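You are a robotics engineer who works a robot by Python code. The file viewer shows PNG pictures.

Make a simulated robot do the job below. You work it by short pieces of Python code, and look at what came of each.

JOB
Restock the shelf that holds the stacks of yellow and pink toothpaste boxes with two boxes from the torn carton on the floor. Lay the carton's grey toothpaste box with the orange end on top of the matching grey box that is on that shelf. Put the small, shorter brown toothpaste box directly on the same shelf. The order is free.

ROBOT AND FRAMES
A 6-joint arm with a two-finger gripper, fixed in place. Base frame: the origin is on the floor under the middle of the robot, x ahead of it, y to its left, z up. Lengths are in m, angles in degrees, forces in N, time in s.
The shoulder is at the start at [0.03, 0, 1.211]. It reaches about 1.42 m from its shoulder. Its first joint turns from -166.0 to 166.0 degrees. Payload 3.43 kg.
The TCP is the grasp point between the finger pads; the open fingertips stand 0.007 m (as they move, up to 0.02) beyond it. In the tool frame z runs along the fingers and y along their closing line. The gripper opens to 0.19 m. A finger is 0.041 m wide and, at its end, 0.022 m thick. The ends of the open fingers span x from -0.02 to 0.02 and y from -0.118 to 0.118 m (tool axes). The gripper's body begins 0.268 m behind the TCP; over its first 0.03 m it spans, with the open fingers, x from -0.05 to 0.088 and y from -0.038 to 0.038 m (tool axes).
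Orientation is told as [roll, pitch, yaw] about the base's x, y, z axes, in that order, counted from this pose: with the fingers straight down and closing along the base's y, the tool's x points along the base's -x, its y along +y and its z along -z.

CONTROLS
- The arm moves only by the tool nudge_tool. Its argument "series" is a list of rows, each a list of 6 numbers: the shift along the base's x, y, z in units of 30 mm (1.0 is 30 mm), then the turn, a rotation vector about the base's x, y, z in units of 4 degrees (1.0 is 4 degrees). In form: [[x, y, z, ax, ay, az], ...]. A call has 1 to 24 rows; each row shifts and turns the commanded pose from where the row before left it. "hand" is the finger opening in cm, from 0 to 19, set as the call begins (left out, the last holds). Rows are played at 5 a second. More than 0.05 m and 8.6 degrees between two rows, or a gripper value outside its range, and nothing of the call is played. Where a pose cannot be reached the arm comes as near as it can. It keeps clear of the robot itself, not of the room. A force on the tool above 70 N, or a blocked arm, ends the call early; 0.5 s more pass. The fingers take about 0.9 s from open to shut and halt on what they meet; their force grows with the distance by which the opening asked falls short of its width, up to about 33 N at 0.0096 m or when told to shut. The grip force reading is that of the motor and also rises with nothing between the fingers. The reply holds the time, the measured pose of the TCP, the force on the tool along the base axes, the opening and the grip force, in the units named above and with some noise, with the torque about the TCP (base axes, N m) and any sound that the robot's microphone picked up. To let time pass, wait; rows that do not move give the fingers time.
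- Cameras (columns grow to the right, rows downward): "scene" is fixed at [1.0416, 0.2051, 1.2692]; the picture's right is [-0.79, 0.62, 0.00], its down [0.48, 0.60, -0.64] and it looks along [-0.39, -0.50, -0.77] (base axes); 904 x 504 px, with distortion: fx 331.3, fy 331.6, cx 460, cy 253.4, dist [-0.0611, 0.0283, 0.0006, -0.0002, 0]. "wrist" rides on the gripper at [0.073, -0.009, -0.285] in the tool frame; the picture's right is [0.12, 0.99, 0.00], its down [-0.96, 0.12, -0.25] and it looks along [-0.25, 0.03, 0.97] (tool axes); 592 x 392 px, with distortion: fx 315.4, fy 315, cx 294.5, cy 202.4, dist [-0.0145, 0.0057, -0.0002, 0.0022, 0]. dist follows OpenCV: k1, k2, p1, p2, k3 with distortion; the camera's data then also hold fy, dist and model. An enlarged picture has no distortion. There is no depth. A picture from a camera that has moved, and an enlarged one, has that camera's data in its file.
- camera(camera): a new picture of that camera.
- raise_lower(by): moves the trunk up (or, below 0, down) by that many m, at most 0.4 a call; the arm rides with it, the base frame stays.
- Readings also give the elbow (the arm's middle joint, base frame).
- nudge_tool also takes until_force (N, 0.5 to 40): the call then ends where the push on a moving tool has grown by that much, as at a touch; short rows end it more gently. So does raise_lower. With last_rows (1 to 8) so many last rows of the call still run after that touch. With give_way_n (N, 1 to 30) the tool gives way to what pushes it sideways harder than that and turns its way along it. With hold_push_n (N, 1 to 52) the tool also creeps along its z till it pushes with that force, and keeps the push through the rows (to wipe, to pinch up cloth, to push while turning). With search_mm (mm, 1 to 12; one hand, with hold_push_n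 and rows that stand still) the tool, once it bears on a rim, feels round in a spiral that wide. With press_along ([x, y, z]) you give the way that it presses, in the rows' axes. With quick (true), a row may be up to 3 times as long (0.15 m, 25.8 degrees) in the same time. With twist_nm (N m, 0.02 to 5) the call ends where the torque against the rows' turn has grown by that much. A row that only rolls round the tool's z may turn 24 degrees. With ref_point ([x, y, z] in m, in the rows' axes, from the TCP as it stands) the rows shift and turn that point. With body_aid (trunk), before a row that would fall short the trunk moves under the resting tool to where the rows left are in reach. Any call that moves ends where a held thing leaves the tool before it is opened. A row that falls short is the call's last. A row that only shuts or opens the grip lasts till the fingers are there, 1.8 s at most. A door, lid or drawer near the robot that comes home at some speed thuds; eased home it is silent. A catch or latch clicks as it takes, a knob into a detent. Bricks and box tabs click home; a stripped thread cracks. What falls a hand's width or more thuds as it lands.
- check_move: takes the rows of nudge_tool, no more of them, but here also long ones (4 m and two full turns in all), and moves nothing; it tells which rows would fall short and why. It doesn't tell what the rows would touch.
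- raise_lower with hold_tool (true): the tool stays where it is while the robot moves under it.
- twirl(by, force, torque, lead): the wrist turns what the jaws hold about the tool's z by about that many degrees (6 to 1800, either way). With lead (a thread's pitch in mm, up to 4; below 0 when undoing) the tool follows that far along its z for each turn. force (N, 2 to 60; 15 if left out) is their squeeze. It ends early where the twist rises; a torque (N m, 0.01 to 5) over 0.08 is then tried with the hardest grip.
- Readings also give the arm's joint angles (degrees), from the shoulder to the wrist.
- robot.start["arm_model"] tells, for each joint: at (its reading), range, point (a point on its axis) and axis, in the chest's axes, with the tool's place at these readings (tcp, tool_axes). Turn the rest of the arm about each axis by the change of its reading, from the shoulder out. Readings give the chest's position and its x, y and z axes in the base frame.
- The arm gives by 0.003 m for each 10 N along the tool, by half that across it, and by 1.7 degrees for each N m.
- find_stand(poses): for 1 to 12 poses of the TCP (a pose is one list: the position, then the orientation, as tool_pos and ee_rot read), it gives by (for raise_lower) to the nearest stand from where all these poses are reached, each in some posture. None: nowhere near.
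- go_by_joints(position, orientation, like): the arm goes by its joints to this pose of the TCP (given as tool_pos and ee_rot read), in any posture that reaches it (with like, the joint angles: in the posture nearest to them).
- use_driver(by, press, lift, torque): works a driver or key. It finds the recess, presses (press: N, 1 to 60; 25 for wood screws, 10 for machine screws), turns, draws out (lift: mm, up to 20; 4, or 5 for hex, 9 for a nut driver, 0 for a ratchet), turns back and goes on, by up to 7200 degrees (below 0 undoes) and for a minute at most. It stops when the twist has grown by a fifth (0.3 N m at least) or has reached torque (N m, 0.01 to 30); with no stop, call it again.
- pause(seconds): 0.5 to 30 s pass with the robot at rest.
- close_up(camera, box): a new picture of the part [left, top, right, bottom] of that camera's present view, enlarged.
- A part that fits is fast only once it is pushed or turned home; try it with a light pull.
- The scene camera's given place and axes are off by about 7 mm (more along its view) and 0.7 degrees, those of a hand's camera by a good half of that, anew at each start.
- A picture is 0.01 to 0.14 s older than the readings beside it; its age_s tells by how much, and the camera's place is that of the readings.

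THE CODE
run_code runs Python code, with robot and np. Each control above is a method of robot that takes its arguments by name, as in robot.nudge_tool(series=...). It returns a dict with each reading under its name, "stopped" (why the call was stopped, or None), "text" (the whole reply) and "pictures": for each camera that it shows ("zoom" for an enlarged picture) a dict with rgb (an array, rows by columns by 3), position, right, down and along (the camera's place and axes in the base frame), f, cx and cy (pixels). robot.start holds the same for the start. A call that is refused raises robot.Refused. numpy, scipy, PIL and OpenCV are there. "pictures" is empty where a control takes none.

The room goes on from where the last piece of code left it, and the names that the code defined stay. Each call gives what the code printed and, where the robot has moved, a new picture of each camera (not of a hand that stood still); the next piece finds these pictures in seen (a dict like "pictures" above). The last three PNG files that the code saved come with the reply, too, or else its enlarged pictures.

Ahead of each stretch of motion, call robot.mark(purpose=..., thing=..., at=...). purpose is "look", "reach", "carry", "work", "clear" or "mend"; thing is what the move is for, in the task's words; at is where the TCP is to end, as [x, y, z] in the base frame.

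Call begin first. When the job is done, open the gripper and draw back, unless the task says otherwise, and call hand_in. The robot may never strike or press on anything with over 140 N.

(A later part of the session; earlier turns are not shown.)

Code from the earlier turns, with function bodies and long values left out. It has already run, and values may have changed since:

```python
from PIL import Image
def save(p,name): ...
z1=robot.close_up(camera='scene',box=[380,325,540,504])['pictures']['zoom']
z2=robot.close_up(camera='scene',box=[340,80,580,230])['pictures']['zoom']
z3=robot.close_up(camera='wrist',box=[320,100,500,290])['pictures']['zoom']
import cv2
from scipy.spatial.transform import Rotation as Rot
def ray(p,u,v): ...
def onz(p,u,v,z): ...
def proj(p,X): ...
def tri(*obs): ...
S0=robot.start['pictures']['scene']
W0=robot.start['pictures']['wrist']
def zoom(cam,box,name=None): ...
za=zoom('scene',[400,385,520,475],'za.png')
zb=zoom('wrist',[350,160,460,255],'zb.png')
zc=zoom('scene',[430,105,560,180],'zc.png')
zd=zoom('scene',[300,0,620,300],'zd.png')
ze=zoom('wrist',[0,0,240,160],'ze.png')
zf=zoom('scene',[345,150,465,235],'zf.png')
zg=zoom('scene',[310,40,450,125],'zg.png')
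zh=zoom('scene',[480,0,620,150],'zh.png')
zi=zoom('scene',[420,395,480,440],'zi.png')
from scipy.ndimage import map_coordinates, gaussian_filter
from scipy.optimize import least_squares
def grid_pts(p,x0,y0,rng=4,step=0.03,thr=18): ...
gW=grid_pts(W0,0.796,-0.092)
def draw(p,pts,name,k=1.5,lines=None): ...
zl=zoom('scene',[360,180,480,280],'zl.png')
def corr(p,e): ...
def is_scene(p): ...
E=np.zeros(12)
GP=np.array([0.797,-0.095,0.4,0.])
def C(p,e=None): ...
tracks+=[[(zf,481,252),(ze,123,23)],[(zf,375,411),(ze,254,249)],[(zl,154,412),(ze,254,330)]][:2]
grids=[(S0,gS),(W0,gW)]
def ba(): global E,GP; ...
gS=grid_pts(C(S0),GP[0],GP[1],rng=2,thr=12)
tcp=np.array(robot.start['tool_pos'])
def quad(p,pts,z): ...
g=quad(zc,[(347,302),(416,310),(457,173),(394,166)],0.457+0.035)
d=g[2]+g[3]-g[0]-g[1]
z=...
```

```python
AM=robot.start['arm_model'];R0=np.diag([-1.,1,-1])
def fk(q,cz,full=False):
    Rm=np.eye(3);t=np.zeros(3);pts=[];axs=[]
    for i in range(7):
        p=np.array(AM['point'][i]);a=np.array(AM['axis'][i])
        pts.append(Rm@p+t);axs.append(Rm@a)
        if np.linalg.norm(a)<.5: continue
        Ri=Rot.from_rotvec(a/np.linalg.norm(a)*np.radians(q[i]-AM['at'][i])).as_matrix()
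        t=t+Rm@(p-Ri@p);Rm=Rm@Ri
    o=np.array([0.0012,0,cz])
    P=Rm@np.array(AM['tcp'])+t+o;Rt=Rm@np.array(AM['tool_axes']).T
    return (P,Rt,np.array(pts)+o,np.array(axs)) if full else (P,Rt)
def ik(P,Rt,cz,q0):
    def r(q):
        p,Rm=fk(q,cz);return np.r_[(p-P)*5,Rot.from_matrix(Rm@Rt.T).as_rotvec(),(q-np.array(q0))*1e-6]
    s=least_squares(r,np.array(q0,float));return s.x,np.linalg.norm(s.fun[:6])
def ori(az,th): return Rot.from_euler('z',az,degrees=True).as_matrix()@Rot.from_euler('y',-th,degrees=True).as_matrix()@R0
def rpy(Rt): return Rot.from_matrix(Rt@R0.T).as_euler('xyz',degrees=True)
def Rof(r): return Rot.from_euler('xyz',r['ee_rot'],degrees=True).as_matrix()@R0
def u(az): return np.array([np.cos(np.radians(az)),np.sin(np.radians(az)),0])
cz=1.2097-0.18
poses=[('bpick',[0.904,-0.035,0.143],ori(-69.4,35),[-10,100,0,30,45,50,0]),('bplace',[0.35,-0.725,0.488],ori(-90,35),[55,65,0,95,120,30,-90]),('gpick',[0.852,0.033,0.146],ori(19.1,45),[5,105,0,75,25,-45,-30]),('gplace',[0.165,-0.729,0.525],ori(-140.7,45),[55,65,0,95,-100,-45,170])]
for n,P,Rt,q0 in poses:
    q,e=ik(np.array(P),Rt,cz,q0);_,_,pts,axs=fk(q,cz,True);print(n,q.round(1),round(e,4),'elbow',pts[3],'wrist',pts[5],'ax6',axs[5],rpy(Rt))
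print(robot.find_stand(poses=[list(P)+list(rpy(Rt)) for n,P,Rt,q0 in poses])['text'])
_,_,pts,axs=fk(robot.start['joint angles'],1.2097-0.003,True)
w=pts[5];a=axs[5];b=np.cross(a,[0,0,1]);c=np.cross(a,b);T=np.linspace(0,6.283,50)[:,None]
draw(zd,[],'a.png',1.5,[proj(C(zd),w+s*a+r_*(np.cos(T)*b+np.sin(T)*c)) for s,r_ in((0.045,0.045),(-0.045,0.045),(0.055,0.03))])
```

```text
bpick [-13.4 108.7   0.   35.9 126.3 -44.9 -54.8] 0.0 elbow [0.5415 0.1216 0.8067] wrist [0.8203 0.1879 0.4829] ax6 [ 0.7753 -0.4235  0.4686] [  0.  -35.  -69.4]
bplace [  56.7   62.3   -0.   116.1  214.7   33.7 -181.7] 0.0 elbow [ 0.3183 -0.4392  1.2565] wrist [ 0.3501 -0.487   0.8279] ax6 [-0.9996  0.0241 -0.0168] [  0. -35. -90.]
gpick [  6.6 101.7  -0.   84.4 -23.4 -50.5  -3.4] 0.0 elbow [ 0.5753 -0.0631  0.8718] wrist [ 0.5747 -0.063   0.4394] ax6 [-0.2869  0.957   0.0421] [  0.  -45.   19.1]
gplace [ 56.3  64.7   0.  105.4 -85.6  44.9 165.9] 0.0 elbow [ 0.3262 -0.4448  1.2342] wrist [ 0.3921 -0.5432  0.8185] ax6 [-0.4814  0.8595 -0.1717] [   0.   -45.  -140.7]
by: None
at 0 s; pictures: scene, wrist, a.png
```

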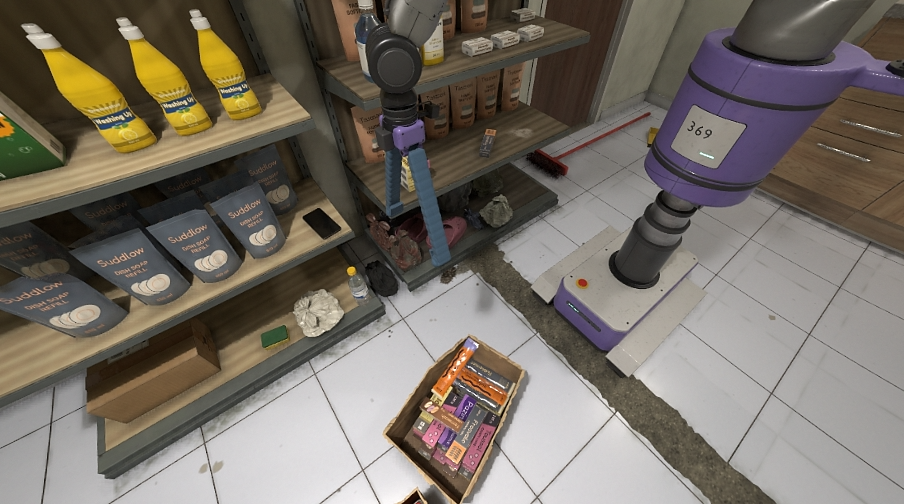

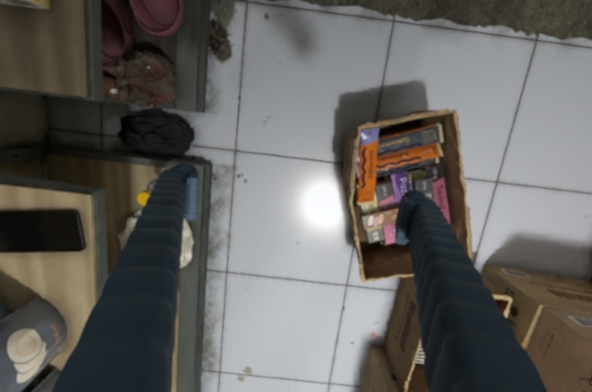

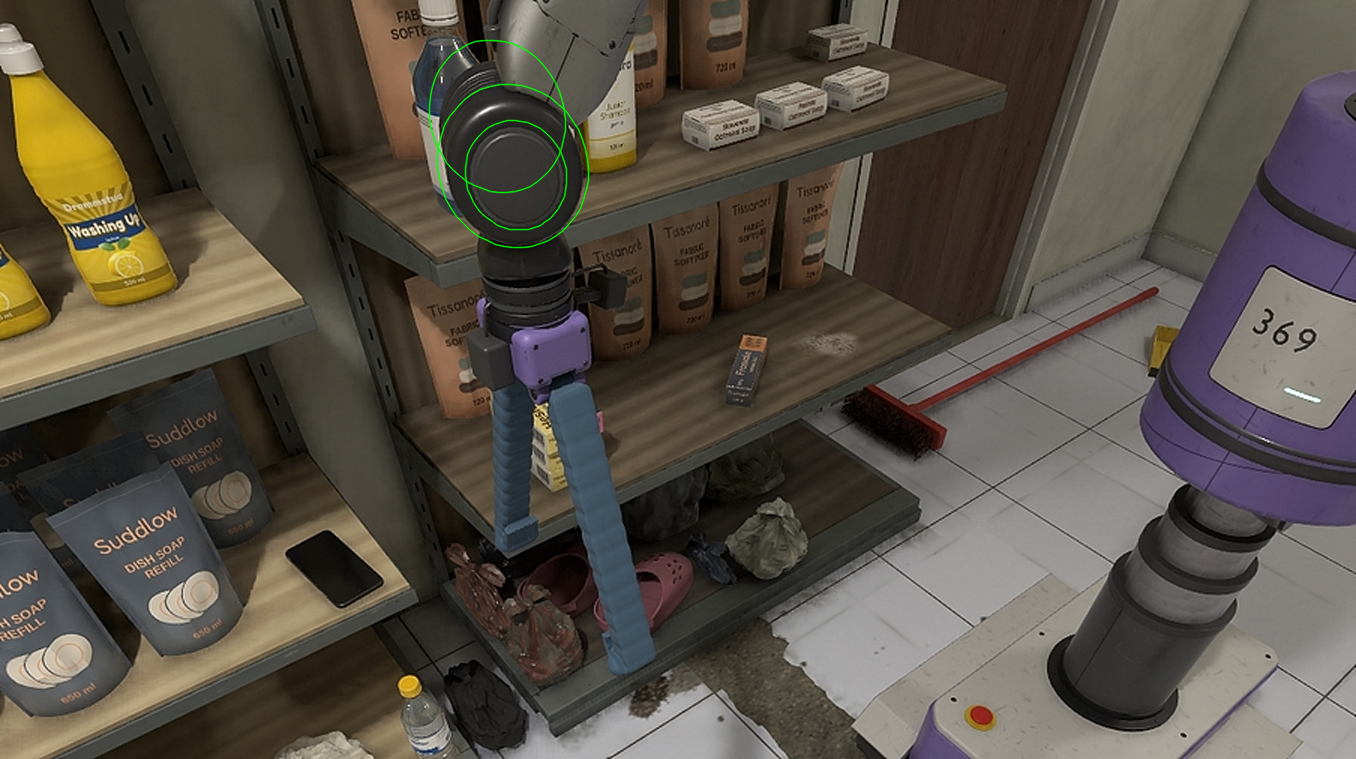

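```python
def fs(*ps): return robot.find_stand(poses=[[float(x) for x in list(P)+list(rpy(Rt))] for P,Rt in ps])['text']
for n,P,Rt,q0 in poses: print(n,fs((P,Rt)))
for th in (0,15,25,30,35,40,45,50):
    print(th,fs(([0.904,-0.035,0.143],ori(-69.4,th))),fs(([0.852,0.033,0.146],ori(19.1,th))), ik(np.array([0.904,-0.035,0.143]),ori(-69.4,th),cz,[-13.4,108.7,0,35.9,126.3,-44.9,-54.8])[0].round(1))
```

```text
bpick by: None
bplace by: 0.0
gpick by: -0.1
gplace by: 0.0
0 by: None by: None [   2.3  107.1    0.    26.4  180.   -46.5 -112.9]
15 by: None by: -0.1 [ -4.5 102.8  -0.   40.7 154.4 -35.1 -85.2]
25 by: None by: -0.1 [ -9.  104.3  -0.   41.2 137.  -37.4 -66.2]
30 by: None by: -0.1 [-11.2 106.1  -0.   39.4 130.8 -40.6 -59.4]
35 by: None by: -0.1 [-13.4 108.7   0.   35.9 126.3 -44.9 -54.8]
40 by: None by: -0.1 [-15.4 112.4  -0.   29.9 123.5 -50.1 -52.7]
45 by: None by: -0.1 [-17.3 119.3   0.   16.6 123.3 -57.6 -55.5]
50 by: None by: -0.1 [-18.7 123.3  -0.   10.5 120.1 -60.8 -54.4]
at 0 s; pictures: scene, wrist
```

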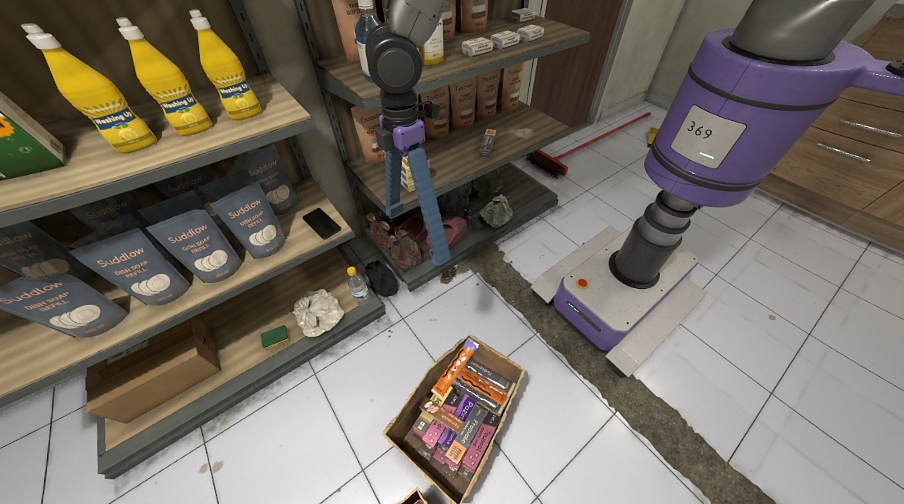

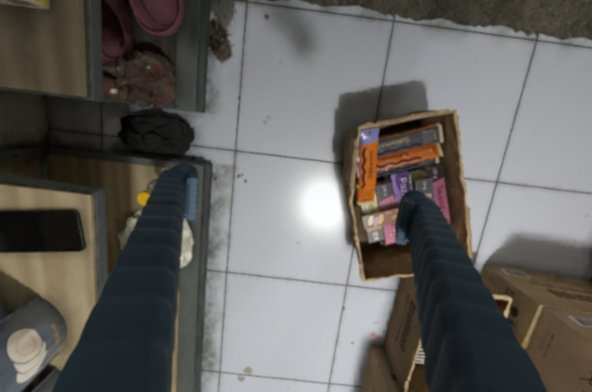

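```python
print(fs(*[(np.array(P)+[0,0,0.18],Rt) for n,P,Rt,q0 in poses]))
Rb=ori(-69.4,33);Pb=np.array([0.904,-0.035,0.143]);Ppre=Pb-0.19*Rb[:,2]
qpre,e=ik(Ppre,Rb,cz,[-13.4,108.7,0,35.9,126.3,-44.9,-54.8]);print(Ppre,qpre,e)
q0=np.array(robot.start['joint angles'])
for s in np.linspace(0,1,11):
    p,Rm=fk(q0+(qpre-q0)*s,cz);print(p,rpy(Rm).round(0),(p+0.118*Rm[:,1]),(p-0.118*Rm[:,1]))
print('other cartons',[onz(C(W0),*a,z) for a in [(485,265),(512,298),(400,280)] for z in (0.2,0.4)])
```

```text
by: -0.1
[0.8676 0.0619 0.3023] [-19.8374  87.3086   0.      65.9096 124.3835 -41.2599 -43.2183] 6.049530876069048e-09
[ 0.7709 -0.3219  0.4796] [-0. -0.  0.] [ 0.7709 -0.2039  0.4796] [ 0.7709 -0.4399  0.4796]
[ 0.8591 -0.2472  0.4611] [ 3. -8. -5.] [ 0.868  -0.1298  0.4679] [ 0.8501 -0.3647  0.4543]
[ 0.9354 -0.1836  0.4499] [  7. -16. -11.] [ 0.9544 -0.0678  0.4628] [ 0.9165 -0.2993  0.437 ]
[ 0.9969 -0.1317  0.442 ] [  9. -22. -18.] [ 1.0269 -0.019   0.46  ] [ 0.9668 -0.2444  0.424 ]
[ 1.0407 -0.091   0.4337] [ 12. -26. -27.] [1.0828 0.017  0.4556] [ 0.9985 -0.199   0.4118]
[ 1.0648 -0.0597  0.4221] [ 14. -29. -35.] [1.1198 0.0418 0.4464] [ 1.0098 -0.1613  0.3977]
[ 1.0677 -0.0351  0.4055] [ 14. -31. -44.] [1.1359 0.058  0.4303] [ 0.9995 -0.1281  0.3807]
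[ 1.0488 -0.0138  0.3837] [ 13. -32. -52.] [1.13   0.0688 0.4065] [ 0.9677 -0.0964  0.3608]
[1.0083 0.0074 0.3576] [ 11. -33. -59.] [1.1013 0.0777 0.3758] [ 0.9152 -0.0628  0.3393]
[0.9472 0.0318 0.3295] [  6. -33. -65.] [1.0503 0.0882 0.3401] [ 0.8441 -0.0246  0.3188]
[0.8676 0.0619 0.3023] [ -0. -33. -69.] [0.978  0.1034 0.3023] [0.7571 0.0203 0.3023]
other cartons [array([0.9935, 0.1978, 0.2   ]), array([0.9141, 0.0565, 0.4   ]), array([1.0782, 0.2945, 0.2   ]), array([0.976 , 0.1273, 0.4   ]), array([ 1.0611, -0.011 ,  0.2   ]), array([ 0.9635, -0.0963,  0.4   ])]
at 0 s; pictures: scene, wrist
```

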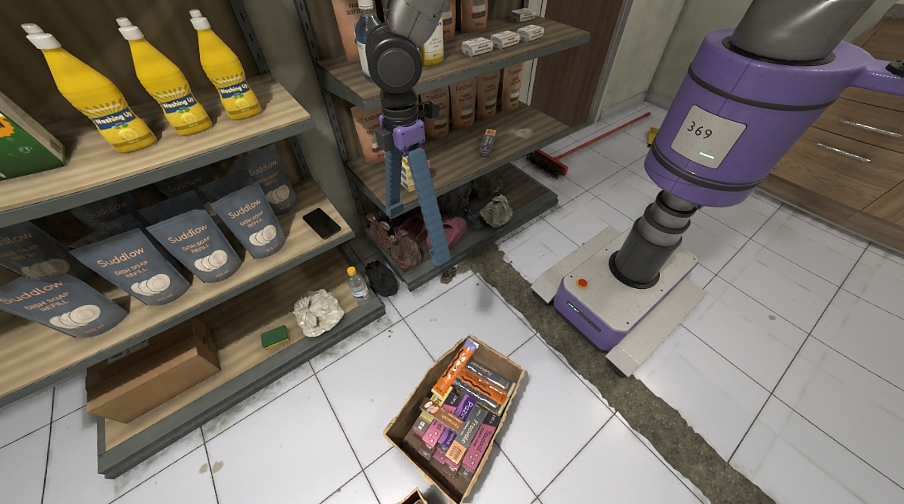

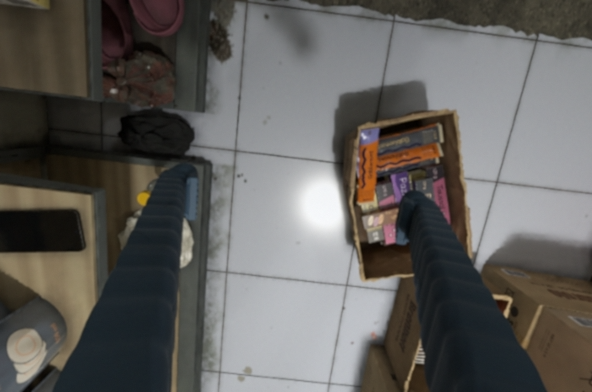

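```python
def rows_of(seq):
    return [[float(x) for x in np.r_[(b[0]-a[0])/0.03,np.degrees(Rot.from_matrix(b[1]@a[1].T).as_rotvec())/4]] for a,b in zip(seq[:-1],seq[1:])]
cur=(np.array(robot.start['tool_pos']),R0.copy())
up=np.array([0,0,0.18])
print(robot.check_move(series=rows_of([cur,(Ppre+up,Rb),(Pb+up,Rb)]))['text'])
for dz in (0.16,0.18,0.19,0.2,0.21,0.22,0.24,0.26): print(dz,fs((Pb+[0,0,dz],Rb)))
for dz in (0.12,0.14,0.15,0.16):print(dz,robot.check_move(series=rows_of([cur,(Ppre+up,Rb),(Pb+[0,0,dz],Rb)]))['text'])
zm=zoom('wrist',[350,230,592,392],'zm.png')
```

```text
every row is in reach
0.16 by: -0.1
0.18 by: -0.1
0.19 by: -0.1
0.2 by: -0.1
0.21 by: -0.1
0.22 by: -0.1
0.24 by: -0.1
0.26 by: -0.1
0.12 would fall short: row 2 (row 2: joint 2 at its end (1 is at the shoulder); short by 0.008 m and 0.0 degrees; the last pose is in reach with the trunk moved by -0.15 m; with body_aid the robot looks for a place from which the rows are in reach)
0.14 every row is in reach
0.15 every row is in reach
0.16 every row is in reach
at 0 s; pictures: scene, wrist, zm.png
```

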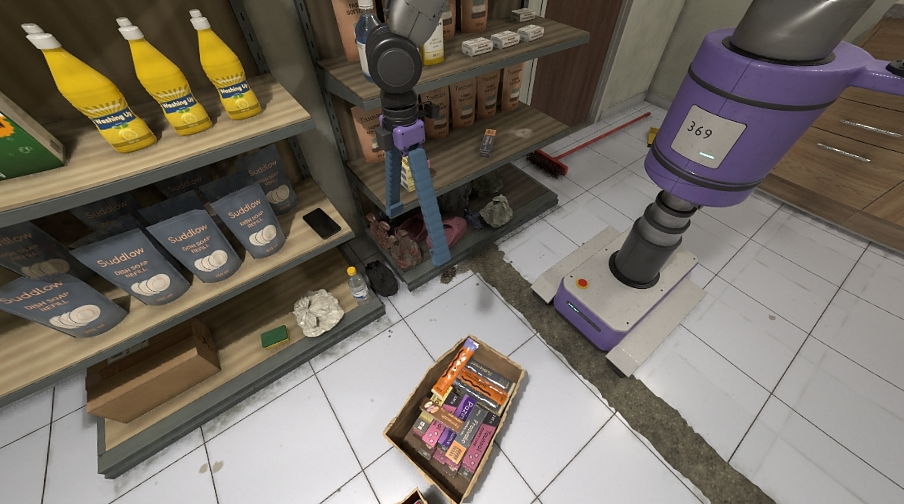

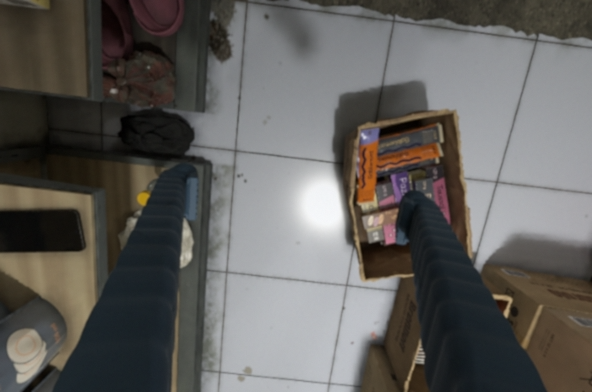

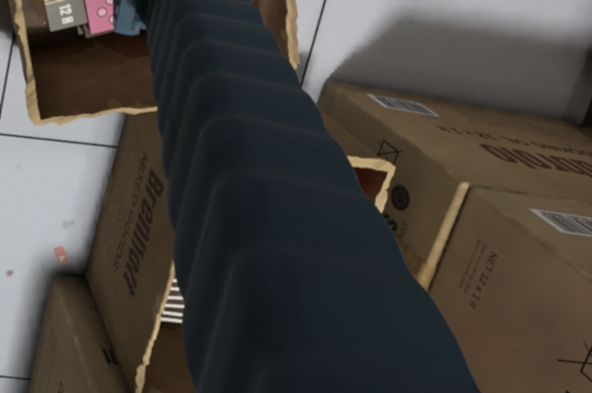

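```python
robot.mark(purpose='reach',thing='small brown toothpaste box',at=[float(x) for x in Pb])
r=robot.raise_lower(by=-0.18);print(r['text'])
W1=robot.camera(camera='wrist')['pictures']['wrist']
cz=r['chest position'][2];q0=np.array(r['joint angles']);p0,Rm0=fk(q0,cz);print(p0,r['tool_pos'])
def sm(s): s=np.clip(s,0,1);return s*s*(3-2*s)
def ease(s): return 0.6*sm(s)+0.4*s
qpre,e=ik(Ppre,Rb,cz,qpre)
N=22;seq=[(np.array(r['tool_pos']),Rm0)];q=q0.copy()
for k in range(1,N+1):
    s=ease(k/N);P=p0+(Ppre-p0)*s
    j6=q0[5]+(qpre[5]-q0[5])*(1-(1-s)**1.7)
    j5=qpre[4]*sm((k/N-0.28)/0.72)
    j7=(q0[6])+(qpre[6]+0.85*qpre[4]-q0[6])*s-0.85*j5
    f=lambda x: np.array([x[0],x[1],0,x[2],j5,j6,j7])
    x=least_squares(lambda x: fk(f(x),cz)[0]-P,q[[0,1,3]]).x;q=f(x)
    seq.append((P,fk(q,cz)[1]));print(q.round(0),P,rpy(seq[-1][1]).round(0))
rows=rows_of(seq);A=np.array(rows);print(np.linalg.norm(A[:,:3],axis=1).max()*.03,np.linalg.norm(A[:,3:],axis=1).max()*4)
print(robot.check_move(series=rows)['text'])
for sg in (1,-1): print(sg,robot.check_move(series=rows+[[0,0,0]+[float(x) for x in sg*Rb[:,2]*70/4]])['text'])
```

```text
time_s: 2.8
tool_pos: [0.7705, -0.3222, 0.4769]
ee_rot: [-0.1, 0.2, 0.1]
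wrist_force: [0.7, 0.6, -0.1]
moment: [0.02, 0.01, -0.02]
opening: 0.19
grip_force: 0.1
joint angles: [23.4, 65.1, 0.0, 81.9, -0.1, 33.0, -23.4]
elbow: [0.5214, -0.2116, 1.2296]
trunk travel left (down, up): [-0.008, 0.432]
chest position: [0.0008, -0.0007, 1.0311]
chest axes: [[1.0, -0.0002, -0.0012], [0.0002, 1.0, 0.0001], [0.0012, -0.0001, 1.0]]
[ 0.7718 -0.3212  0.4815] [0.7705, -0.3222, 0.4769]
[ 23.  65.   0.  84.   0.  30. -22.] [ 0.7739 -0.3129  0.4776] [-0. -1. -1.]
[ 22.  64.   0.  86.   0.  27. -19.] [ 0.7767 -0.3019  0.4725] [-1. -3. -3.]
[ 21.  64.   0.  89.   0.  23. -16.] [ 0.78   -0.2887  0.4663] [-1. -5. -5.]
[ 20.  64.   0.  91.   0.  18. -13.] [ 0.7838 -0.2733  0.4591] [-1. -7. -7.]
[19. 64.  0. 94.  0. 13. -9.] [ 0.7881 -0.2562  0.4511] [ -1.  -9. -10.]
[17. 64.  0. 97.  0.  8. -5.] [ 0.7928 -0.2375  0.4423] [ -1. -12. -13.]
[16. 65.  0. 99.  1.  2. -1.] [ 0.7978 -0.2175  0.433 ] [  0. -14. -16.]
[ 14.  65.   0. 101.   5.  -3.   1.] [ 0.803  -0.1964  0.4231] [  1. -16. -20.]
[ 12.  66.   0. 103.  11.  -9.   0.] [ 0.8085 -0.1746  0.4129] [  2. -19. -23.]
[  9.  68.   0. 104.  18. -14.  -1.] [ 0.8141 -0.1523  0.4025] [  2. -21. -27.]
[  5.  69.   0. 105.  28. -18.  -4.] [ 0.8197 -0.1297  0.3919] [  1. -24. -29.]
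[  1.  71.   0. 104.  38. -23.  -8.] [ 0.8254 -0.1071  0.3814] [ -0. -27. -31.]
[ -4.  73.   0. 102.  50. -27. -12.] [ 0.8309 -0.0847  0.3709] [ -3. -30. -33.]
[ -9.  76.   0.  99.  61. -30. -18.] [ 0.8364 -0.0629  0.3607] [ -5. -33. -35.]
[-13.  78.   0.  94.  73. -33. -23.] [ 0.8417 -0.0419  0.3509] [ -7. -36. -38.]
[-16.  81.   0.  89.  84. -36. -28.] [ 0.8467 -0.0219  0.3415] [ -8. -37. -42.]
[-18.  83.   0.  83.  95. -38. -33.] [ 0.8513 -0.0032  0.3328] [ -8. -38. -47.]
[-19.  84.   0.  78. 105. -39. -37.] [0.8556 0.014  0.3247] [ -6. -38. -53.]
[-19.  85.   0.  73. 113. -40. -41.] [0.8595 0.0293 0.3176] [ -4. -36. -58.]
[-19.  86.   0.  69. 119. -41. -43.] [0.8628 0.0426 0.3114] [ -3. -35. -63.]
[-20.  87.   0.  67. 123. -41. -44.] [0.8655 0.0535 0.3063] [ -1. -34. -67.]
[-20.  87.   0.  66. 124. -41. -43.] [0.8676 0.0619 0.3023] [ -0. -33. -69.]
0.02557320006461943 5.208077756159202
every row is in reach
1 every row is in reach
-1 every row is in reach
at 3 s; pictures: scene, wrist
```

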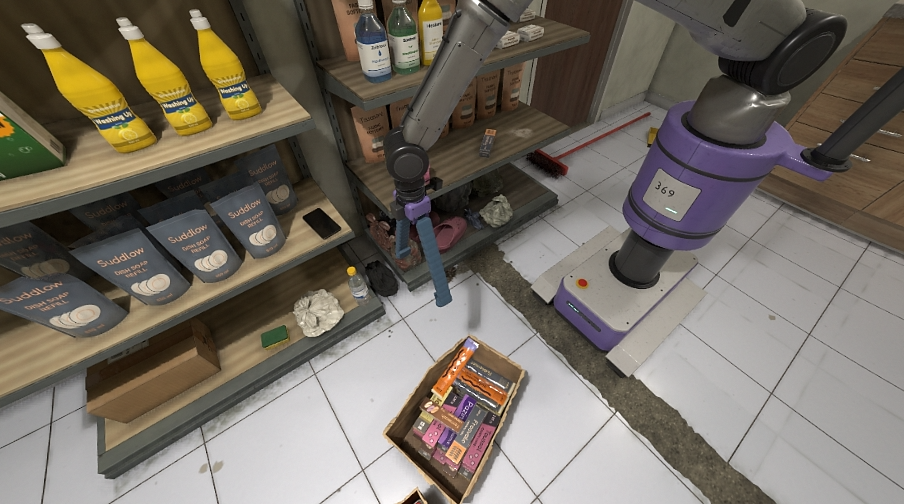

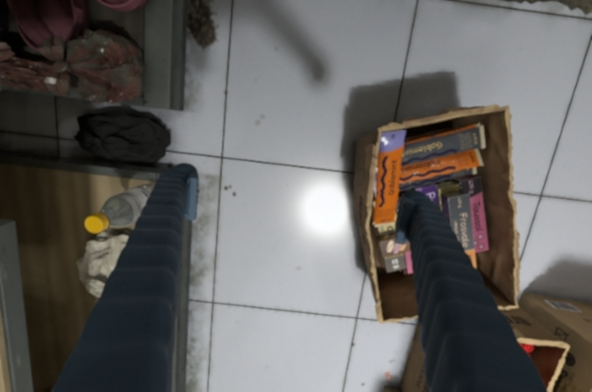

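```python
w1=zoom('wrist',[350,95,560,330],'w1.png')
r=robot.nudge_tool(series=rows,hand=6.4);print(r['text'])
CMD=seq[-1]
W2=robot.camera(camera='wrist')['pictures']['wrist']
w2=zoom('wrist',[200,110,440,270],'w2.png')
s2=zoom('scene',[365,110,545,215],'s2.png')
```

```text
time_s: 8.3
tool_pos: [0.8676, 0.0617, 0.3034]
ee_rot: [-0.1, -32.9, -69.2]
wrist_force: [0.2, 0.8, 0.5]
moment: [-0.01, 0.02, 0.01]
opening: 0.0644
grip_force: 0.1
joint angles: [-19.8, 86.8, 0.0, 66.4, 124.2, -41.1, -43.2]
elbow: [0.5673, 0.1968, 1.0187]
joints allow a turn about the tool's z of: [210.0, -130.0]
trunk travel left (down, up): [-0.008, 0.432]
chest position: [0.0008, -0.0006, 1.0309]
chest axes: [[1.0, -0.0001, -0.0012], [0.0001, 1.0, -0.0001], [0.0012, 0.0001, 1.0]]
at 8 s; pictures: scene, wrist, w1.png, w2.png, s2.png
```

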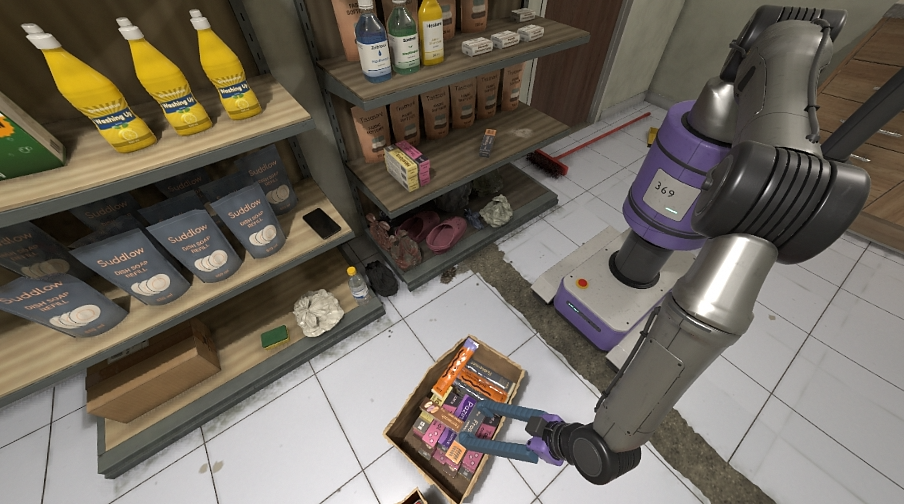

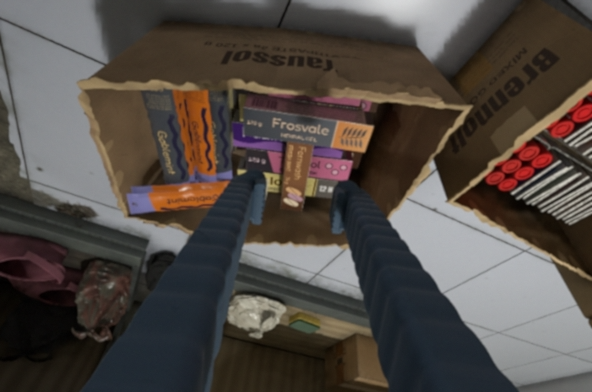

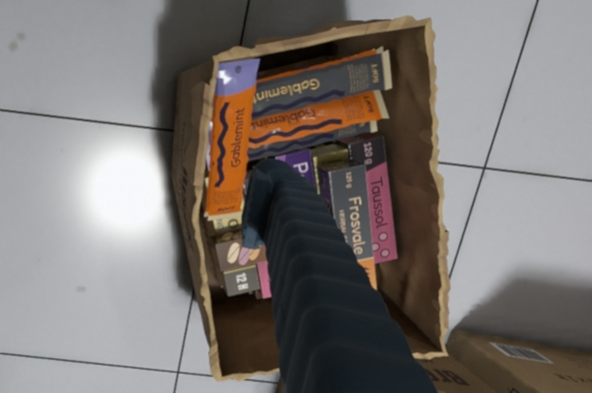

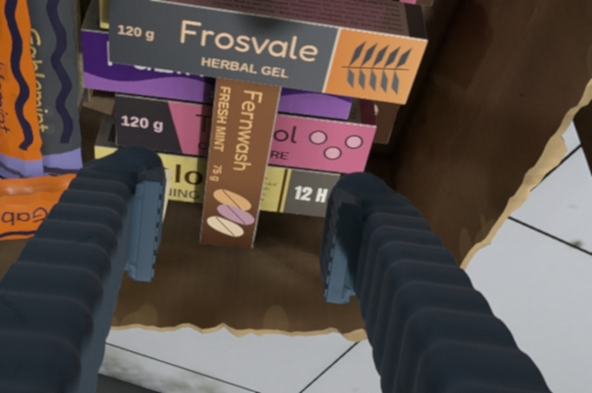

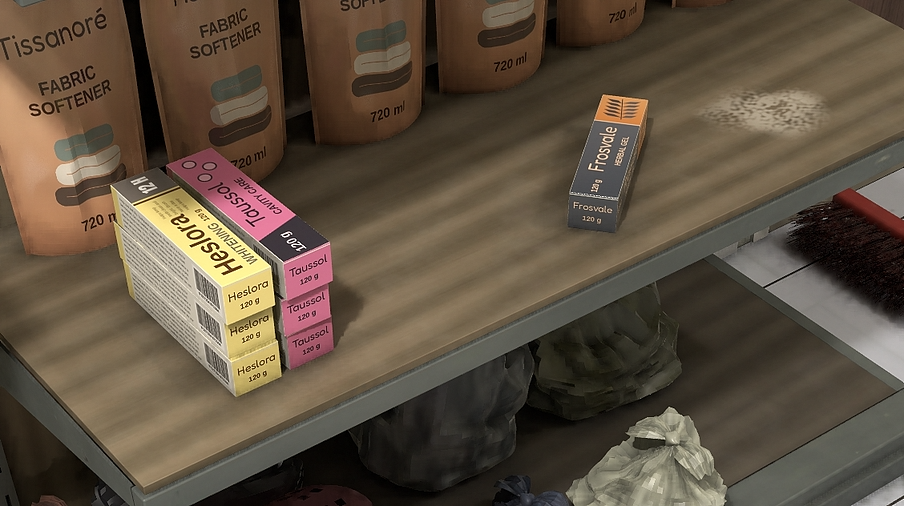

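```python
w2b=zoom('wrist',[215,95,395,215]);w2c=zoom('wrist',[65,60,305,250]);w2d=zoom('wrist',[250,60,490,250])
def big(p,name,k=2): Image.fromarray(cv2.resize(np.asarray(p['rgb']).astype(np.uint8),None,fx=k,fy=k,interpolation=cv2.INTER_CUBIC)).save(name)
big(w2b,'a.png');big(w2c,'b.png');big(w1,'c.png')
```

```text
at 8 s; pictures: a.png, b.png, c.png
```

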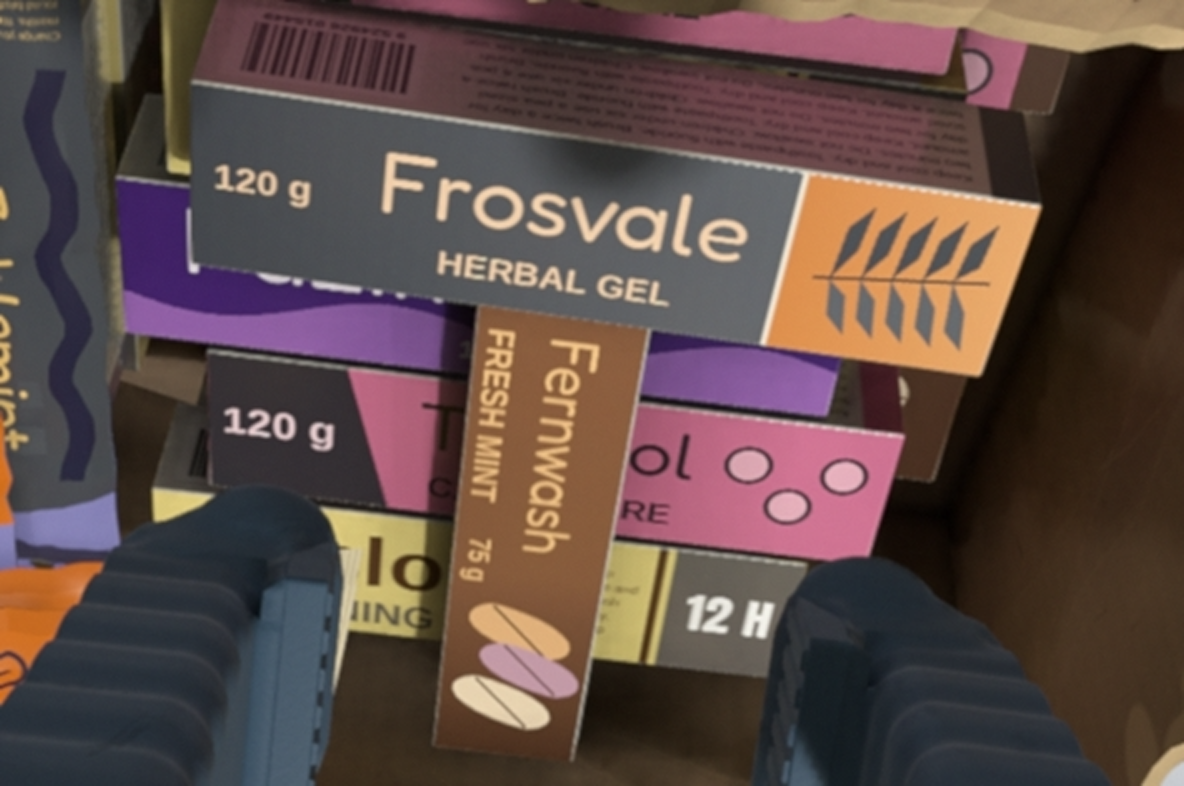

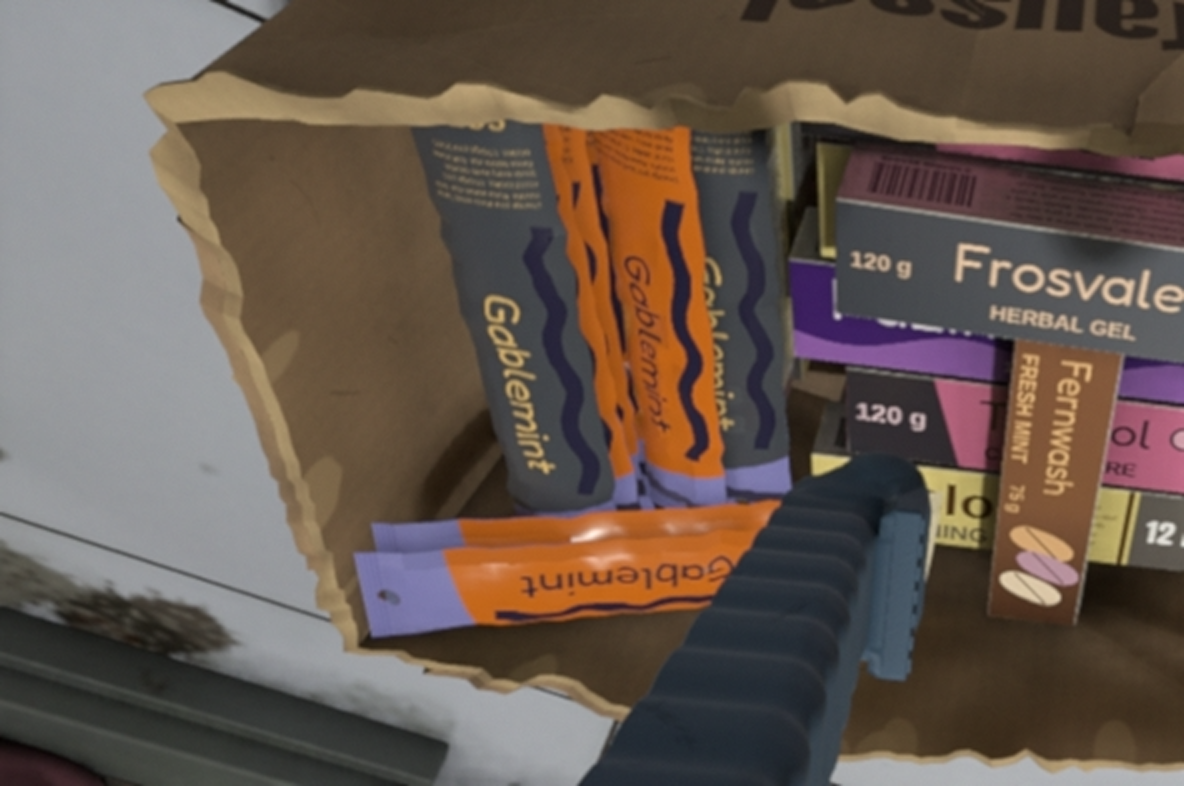

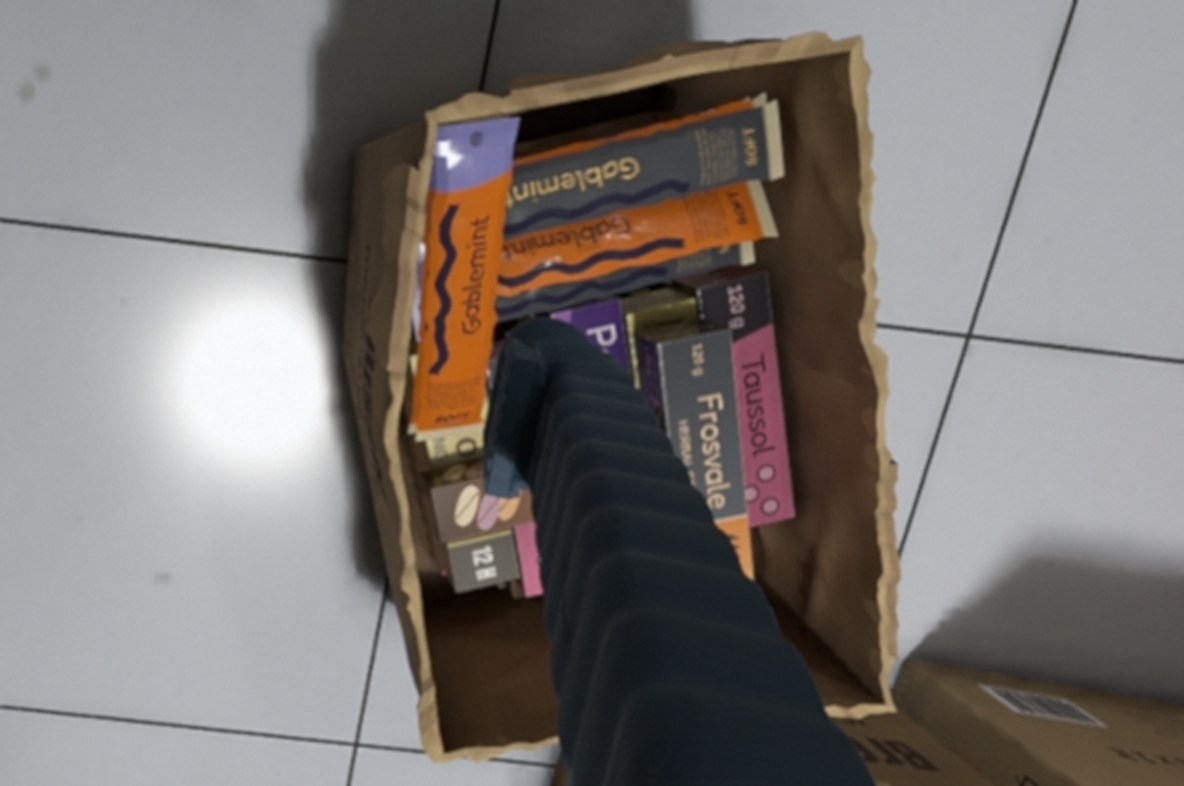

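```python
def h(p,u_,v_,k=2): return (p,(u_+.5)/k-.5,(v_+.5)/k-.5)
tracks[0]+=[h(w2b,194,265),h(w1,659,343)]
tracks[1]+=[h(w2b,192,81),h(w1,731,329)]
tracks[2]+=[h(w2b,434,744),h(w1,431,488)]
tracks[3]+=[h(w2b,574,759),h(w1,441,544)]
tracks[4]+=[h(w2b,124,332)]
tracks[5]+=[h(w2b,117,177),h(w1,619,298)]
tracks[7]+=[h(w1,767,272)]
tracks[8]+=[h(w1,456,592)]
tracks+=[[(za,437,443),h(w2b,1040,206)],[(za,371,391),h(w2b,979,376)],[(za,297,341),h(w2b,903,435)],[(za,485,355),h(w2b,806,173),h(w1,747,516)]]
grids=grids[:2]+[(W1,grid_pts(C(W1),GP[0],GP[1],rng=3)),(W2,grid_pts(C(W2),GP[0],GP[1],rng=4))]
print([len(g[1]) for g in grids]);ba()
for t in tracks: print(*tri(*[(C(p),u_,v_) for p,u_,v_ in t]))
def T(*o): return tri(*[(C(p),a,b) for p,a,b in o])
print('rim NR',T((z1,629,110),h(w2c,146,95),h(w1,859,37)))
print('rim NL',T((z1,477,25),h(w2c,346,650),h(w1,427,112)))
print('rim FR',T((W2,471,106),h(w1,892,711),(S0,460,504)))
print('stacks',[onz(C(s2),*a,0.457) for a in [(236,396),(281,376),(289,369),(333,350)]])
```

```text
[83, 101, 83, 34]
E [-0.0014 -0.      0.0015  0.0094  0.0002 -0.0092 -0.0007  0.0015 -0.0068
 -0.0014 -0.0032  0.0019] grid [ 0.8009 -0.0955  0.3999 -0.003 ] rms 0.2786748891422302
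[ 0.8089 -0.0053  0.1496] [0.0005, 0.0009, 0.0012, 0.0002]
[0.7944 0.0354 0.1502] [0.0012, 0.0005, 0.0007, 0.0008]
[ 0.9192 -0.1237  0.1444] [0.0004, 0.0008, 0.0005, 0.0008]
[ 0.955  -0.1112  0.1438] [0.0011, 0.001, 0.0001, 0.0014]
[ 0.804  -0.0587  0.1137] [0.0012, 0.0017, 0.0009]
[ 0.7892 -0.0187  0.1135] [0.0004, 0.0008, 0.0004, 0.0002]
[0.777  0.0303 0.1121] [0.0, 0.0]
[0.7619 0.0694 0.1164] [0.0001, 0.0008, 0.0007]
[ 1.0018 -0.0836  0.114 ] [0.0008, 0.0002, 0.0009]
[ 0.9994 -0.0341  0.1132] [0.0005, 0.0005]
[ 0.5841 -0.6908  0.4589] [0.0001, 0.0001]
[ 0.6999 -0.639   0.4254] [0.0013, 0.0013]
[0.9561 0.0911 0.149 ] [0.0002, 0.0002]
[0.9699 0.0508 0.1502] [0.0001, 0.0001]
[0.9864 0.0004 0.1074] [0.0008, 0.0008]
[0.9114 0.0755 0.1506] [0.0003, 0.0008, 0.001]
rim NR (array([0.6267, 0.0173, 0.2204]), [0.0098, 0.0068, 0.0044])
rim NL (array([ 0.6917, -0.1867,  0.2168]), [0.0012, 0.0011, 0.0008])
rim FR (array([1.0134, 0.1757, 0.1871]), [0.0047, 0.0038, 0.005])
stacks [array([ 0.5827, -0.693 ,  0.457 ]), array([ 0.5402, -0.6922,  0.457 ]), array([ 0.5301, -0.6958,  0.457 ]), array([ 0.4875, -0.6945,  0.457 ])]
at 8 s; pictures: none, as the robot has not moved
```

```python
g=quad(zi,[(612,303),(541,427),(116,132),(191,21)],0.144);d=g[2]+g[3]-g[0]-g[1];azb=np.degrees(np.arctan2(d[1],d[0]))
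g2=quad(w2b,[h(0,*a)[1:] for a in [(479,305),(648,329),(574,759),(434,744)]],0.144);d=g2[2]+g2[3]-g2[0]-g2[1];print(azb,np.degrees(np.arctan2(d[1],d[0])))
Cb=g.mean(0);Rb=ori(azb,33);Pb=Cb-0.008*u(azb);Pb[2]=0.1435
from scipy.spatial.transform import Slerp
def line(P,Rt,n,frm=None):
    p0,r0=frm or CMD;sl=Slerp([0,1],Rot.from_matrix([r0,Rt]))
    return [(p0+(np.array(P)-p0)*ease(k/n),sl(min(1,ease(k/n))).as_matrix()) for k in range(1,n+1)]
def play(seq,**kw):
    global CMD,r
    r=robot.nudge_tool(series=rows_of([CMD]+seq),**kw);print(r['text'])
    CMD=seq[-1] if not r['stopped'] else (np.array(r['tool_pos']),Rof(r))
    return r
print(Pb)
robot.mark(purpose='reach',thing='small brown toothpaste box',at=[float(x) for x in Pb])
play(line(Pb,Rb,11))
w3=zoom('wrist',[200,110,440,290],'w3.png')
s3=zoom('scene',[400,385,520,475],'s3.png')
```

```text
[[ 0.8679  0.0136  0.144 ]
 [ 0.9032  0.0262  0.144 ]
 [ 0.9544 -0.1113  0.144 ]
 [ 0.9196 -0.1237  0.144 ]] sides [0.0375 0.1468 0.037  0.1467] c [ 0.9113 -0.0488  0.144 ]
[[ 0.8688  0.0106  0.144 ]
 [ 0.9038  0.0228  0.144 ]
 [ 0.9549 -0.1108  0.144 ]
 [ 0.9197 -0.1246  0.144 ]] sides [0.037  0.1431 0.0378 0.1445] c [ 0.9118 -0.0505  0.144 ]
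-69.46917747169238 -69.22121920281363
[ 0.9084 -0.0413  0.1435]
time_s: 11.0
tool_pos: [0.9082, -0.0406, 0.1469]
ee_rot: [0.0, -32.9, -69.6]
wrist_force: [-0.8, -0.3, 0.7]
moment: [-0.02, -0.04, 0.03]
opening: 0.0644
grip_force: 0.1
joint angles: [-12.1, 106.9, 0.0, 38.1, 127.6, -42.8, -56.4]
elbow: [0.5526, 0.1122, 0.8247]
joints allow a turn about the tool's z of: [230.0, -110.0]
trunk travel left (down, up): [-0.008, 0.432]
chest position: [0.0007, -0.0006, 1.031]
chest axes: [[1.0, 0.0, -0.0011], [0.0, 1.0, 0.0], [0.0011, 0.0, 1.0]]
at 11 s; pictures: scene, wrist, w3.png, s3.png
```

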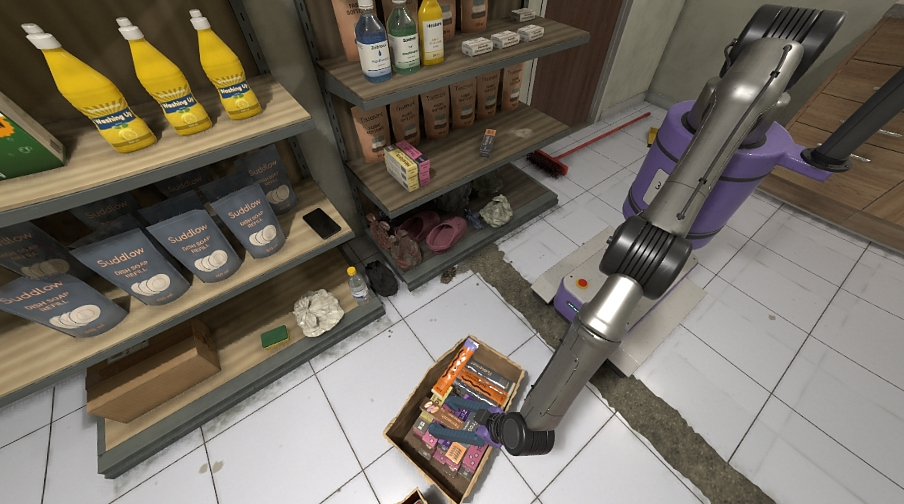

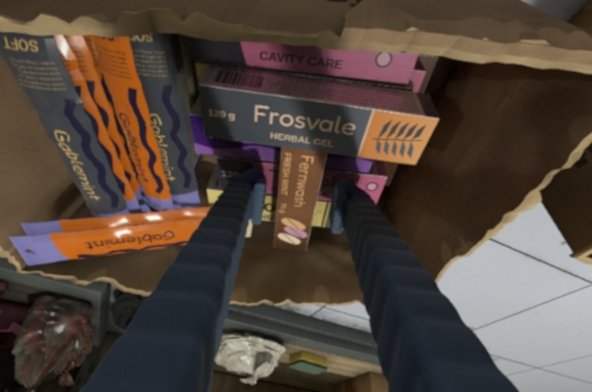

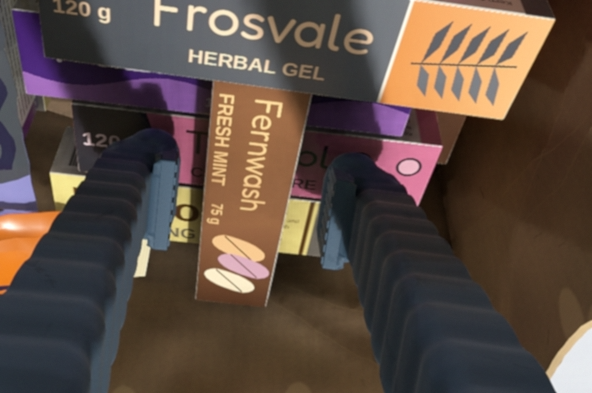

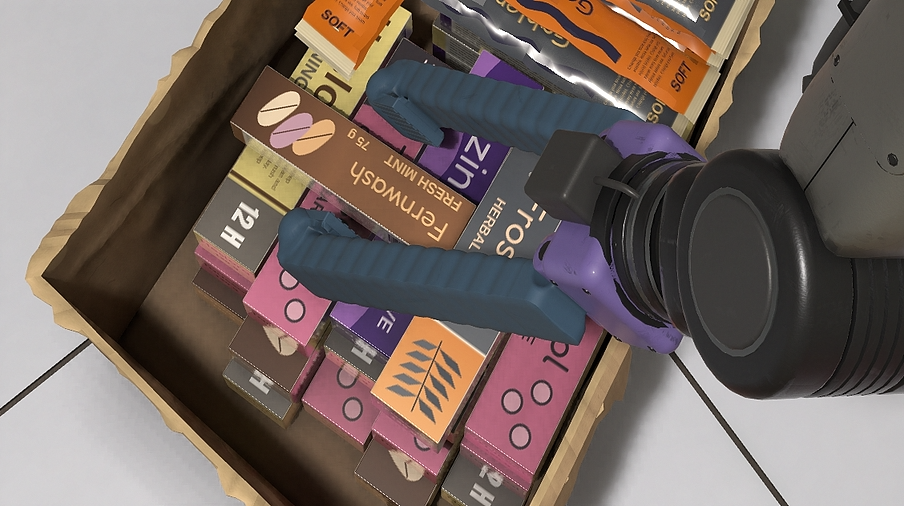

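```python
W3=robot.camera(camera='wrist')['pictures']['wrist'];r3=r
s3b=zoom('scene',[428,390,478,445]);w3b=zoom('wrist',[230,160,370,255]);w3c=zoom('wrist',[180,60,460,260])
P=np.array(r['tool_pos']);Rt=Rof(r)
def rect(P,Rt,y,x=0.02,z0=-0.02,z1=0.02): return np.array([P+Rt@[a,y,b] for a,b in((-x,z0),(x,z0),(x,z1),(-x,z1))])
L=[rect(P,Rt,0.032),rect(P,Rt,-0.032),g]
draw(s3b,[],'a.png',1.5,[proj(C(s3b),l) for l in L]);draw(w3b,[],'b.png',2,[proj(C(w3b),l) for l in L]);big(w3c,'c.png')
```

```text
at 11 s; pictures: a.png, b.png, c.png
```

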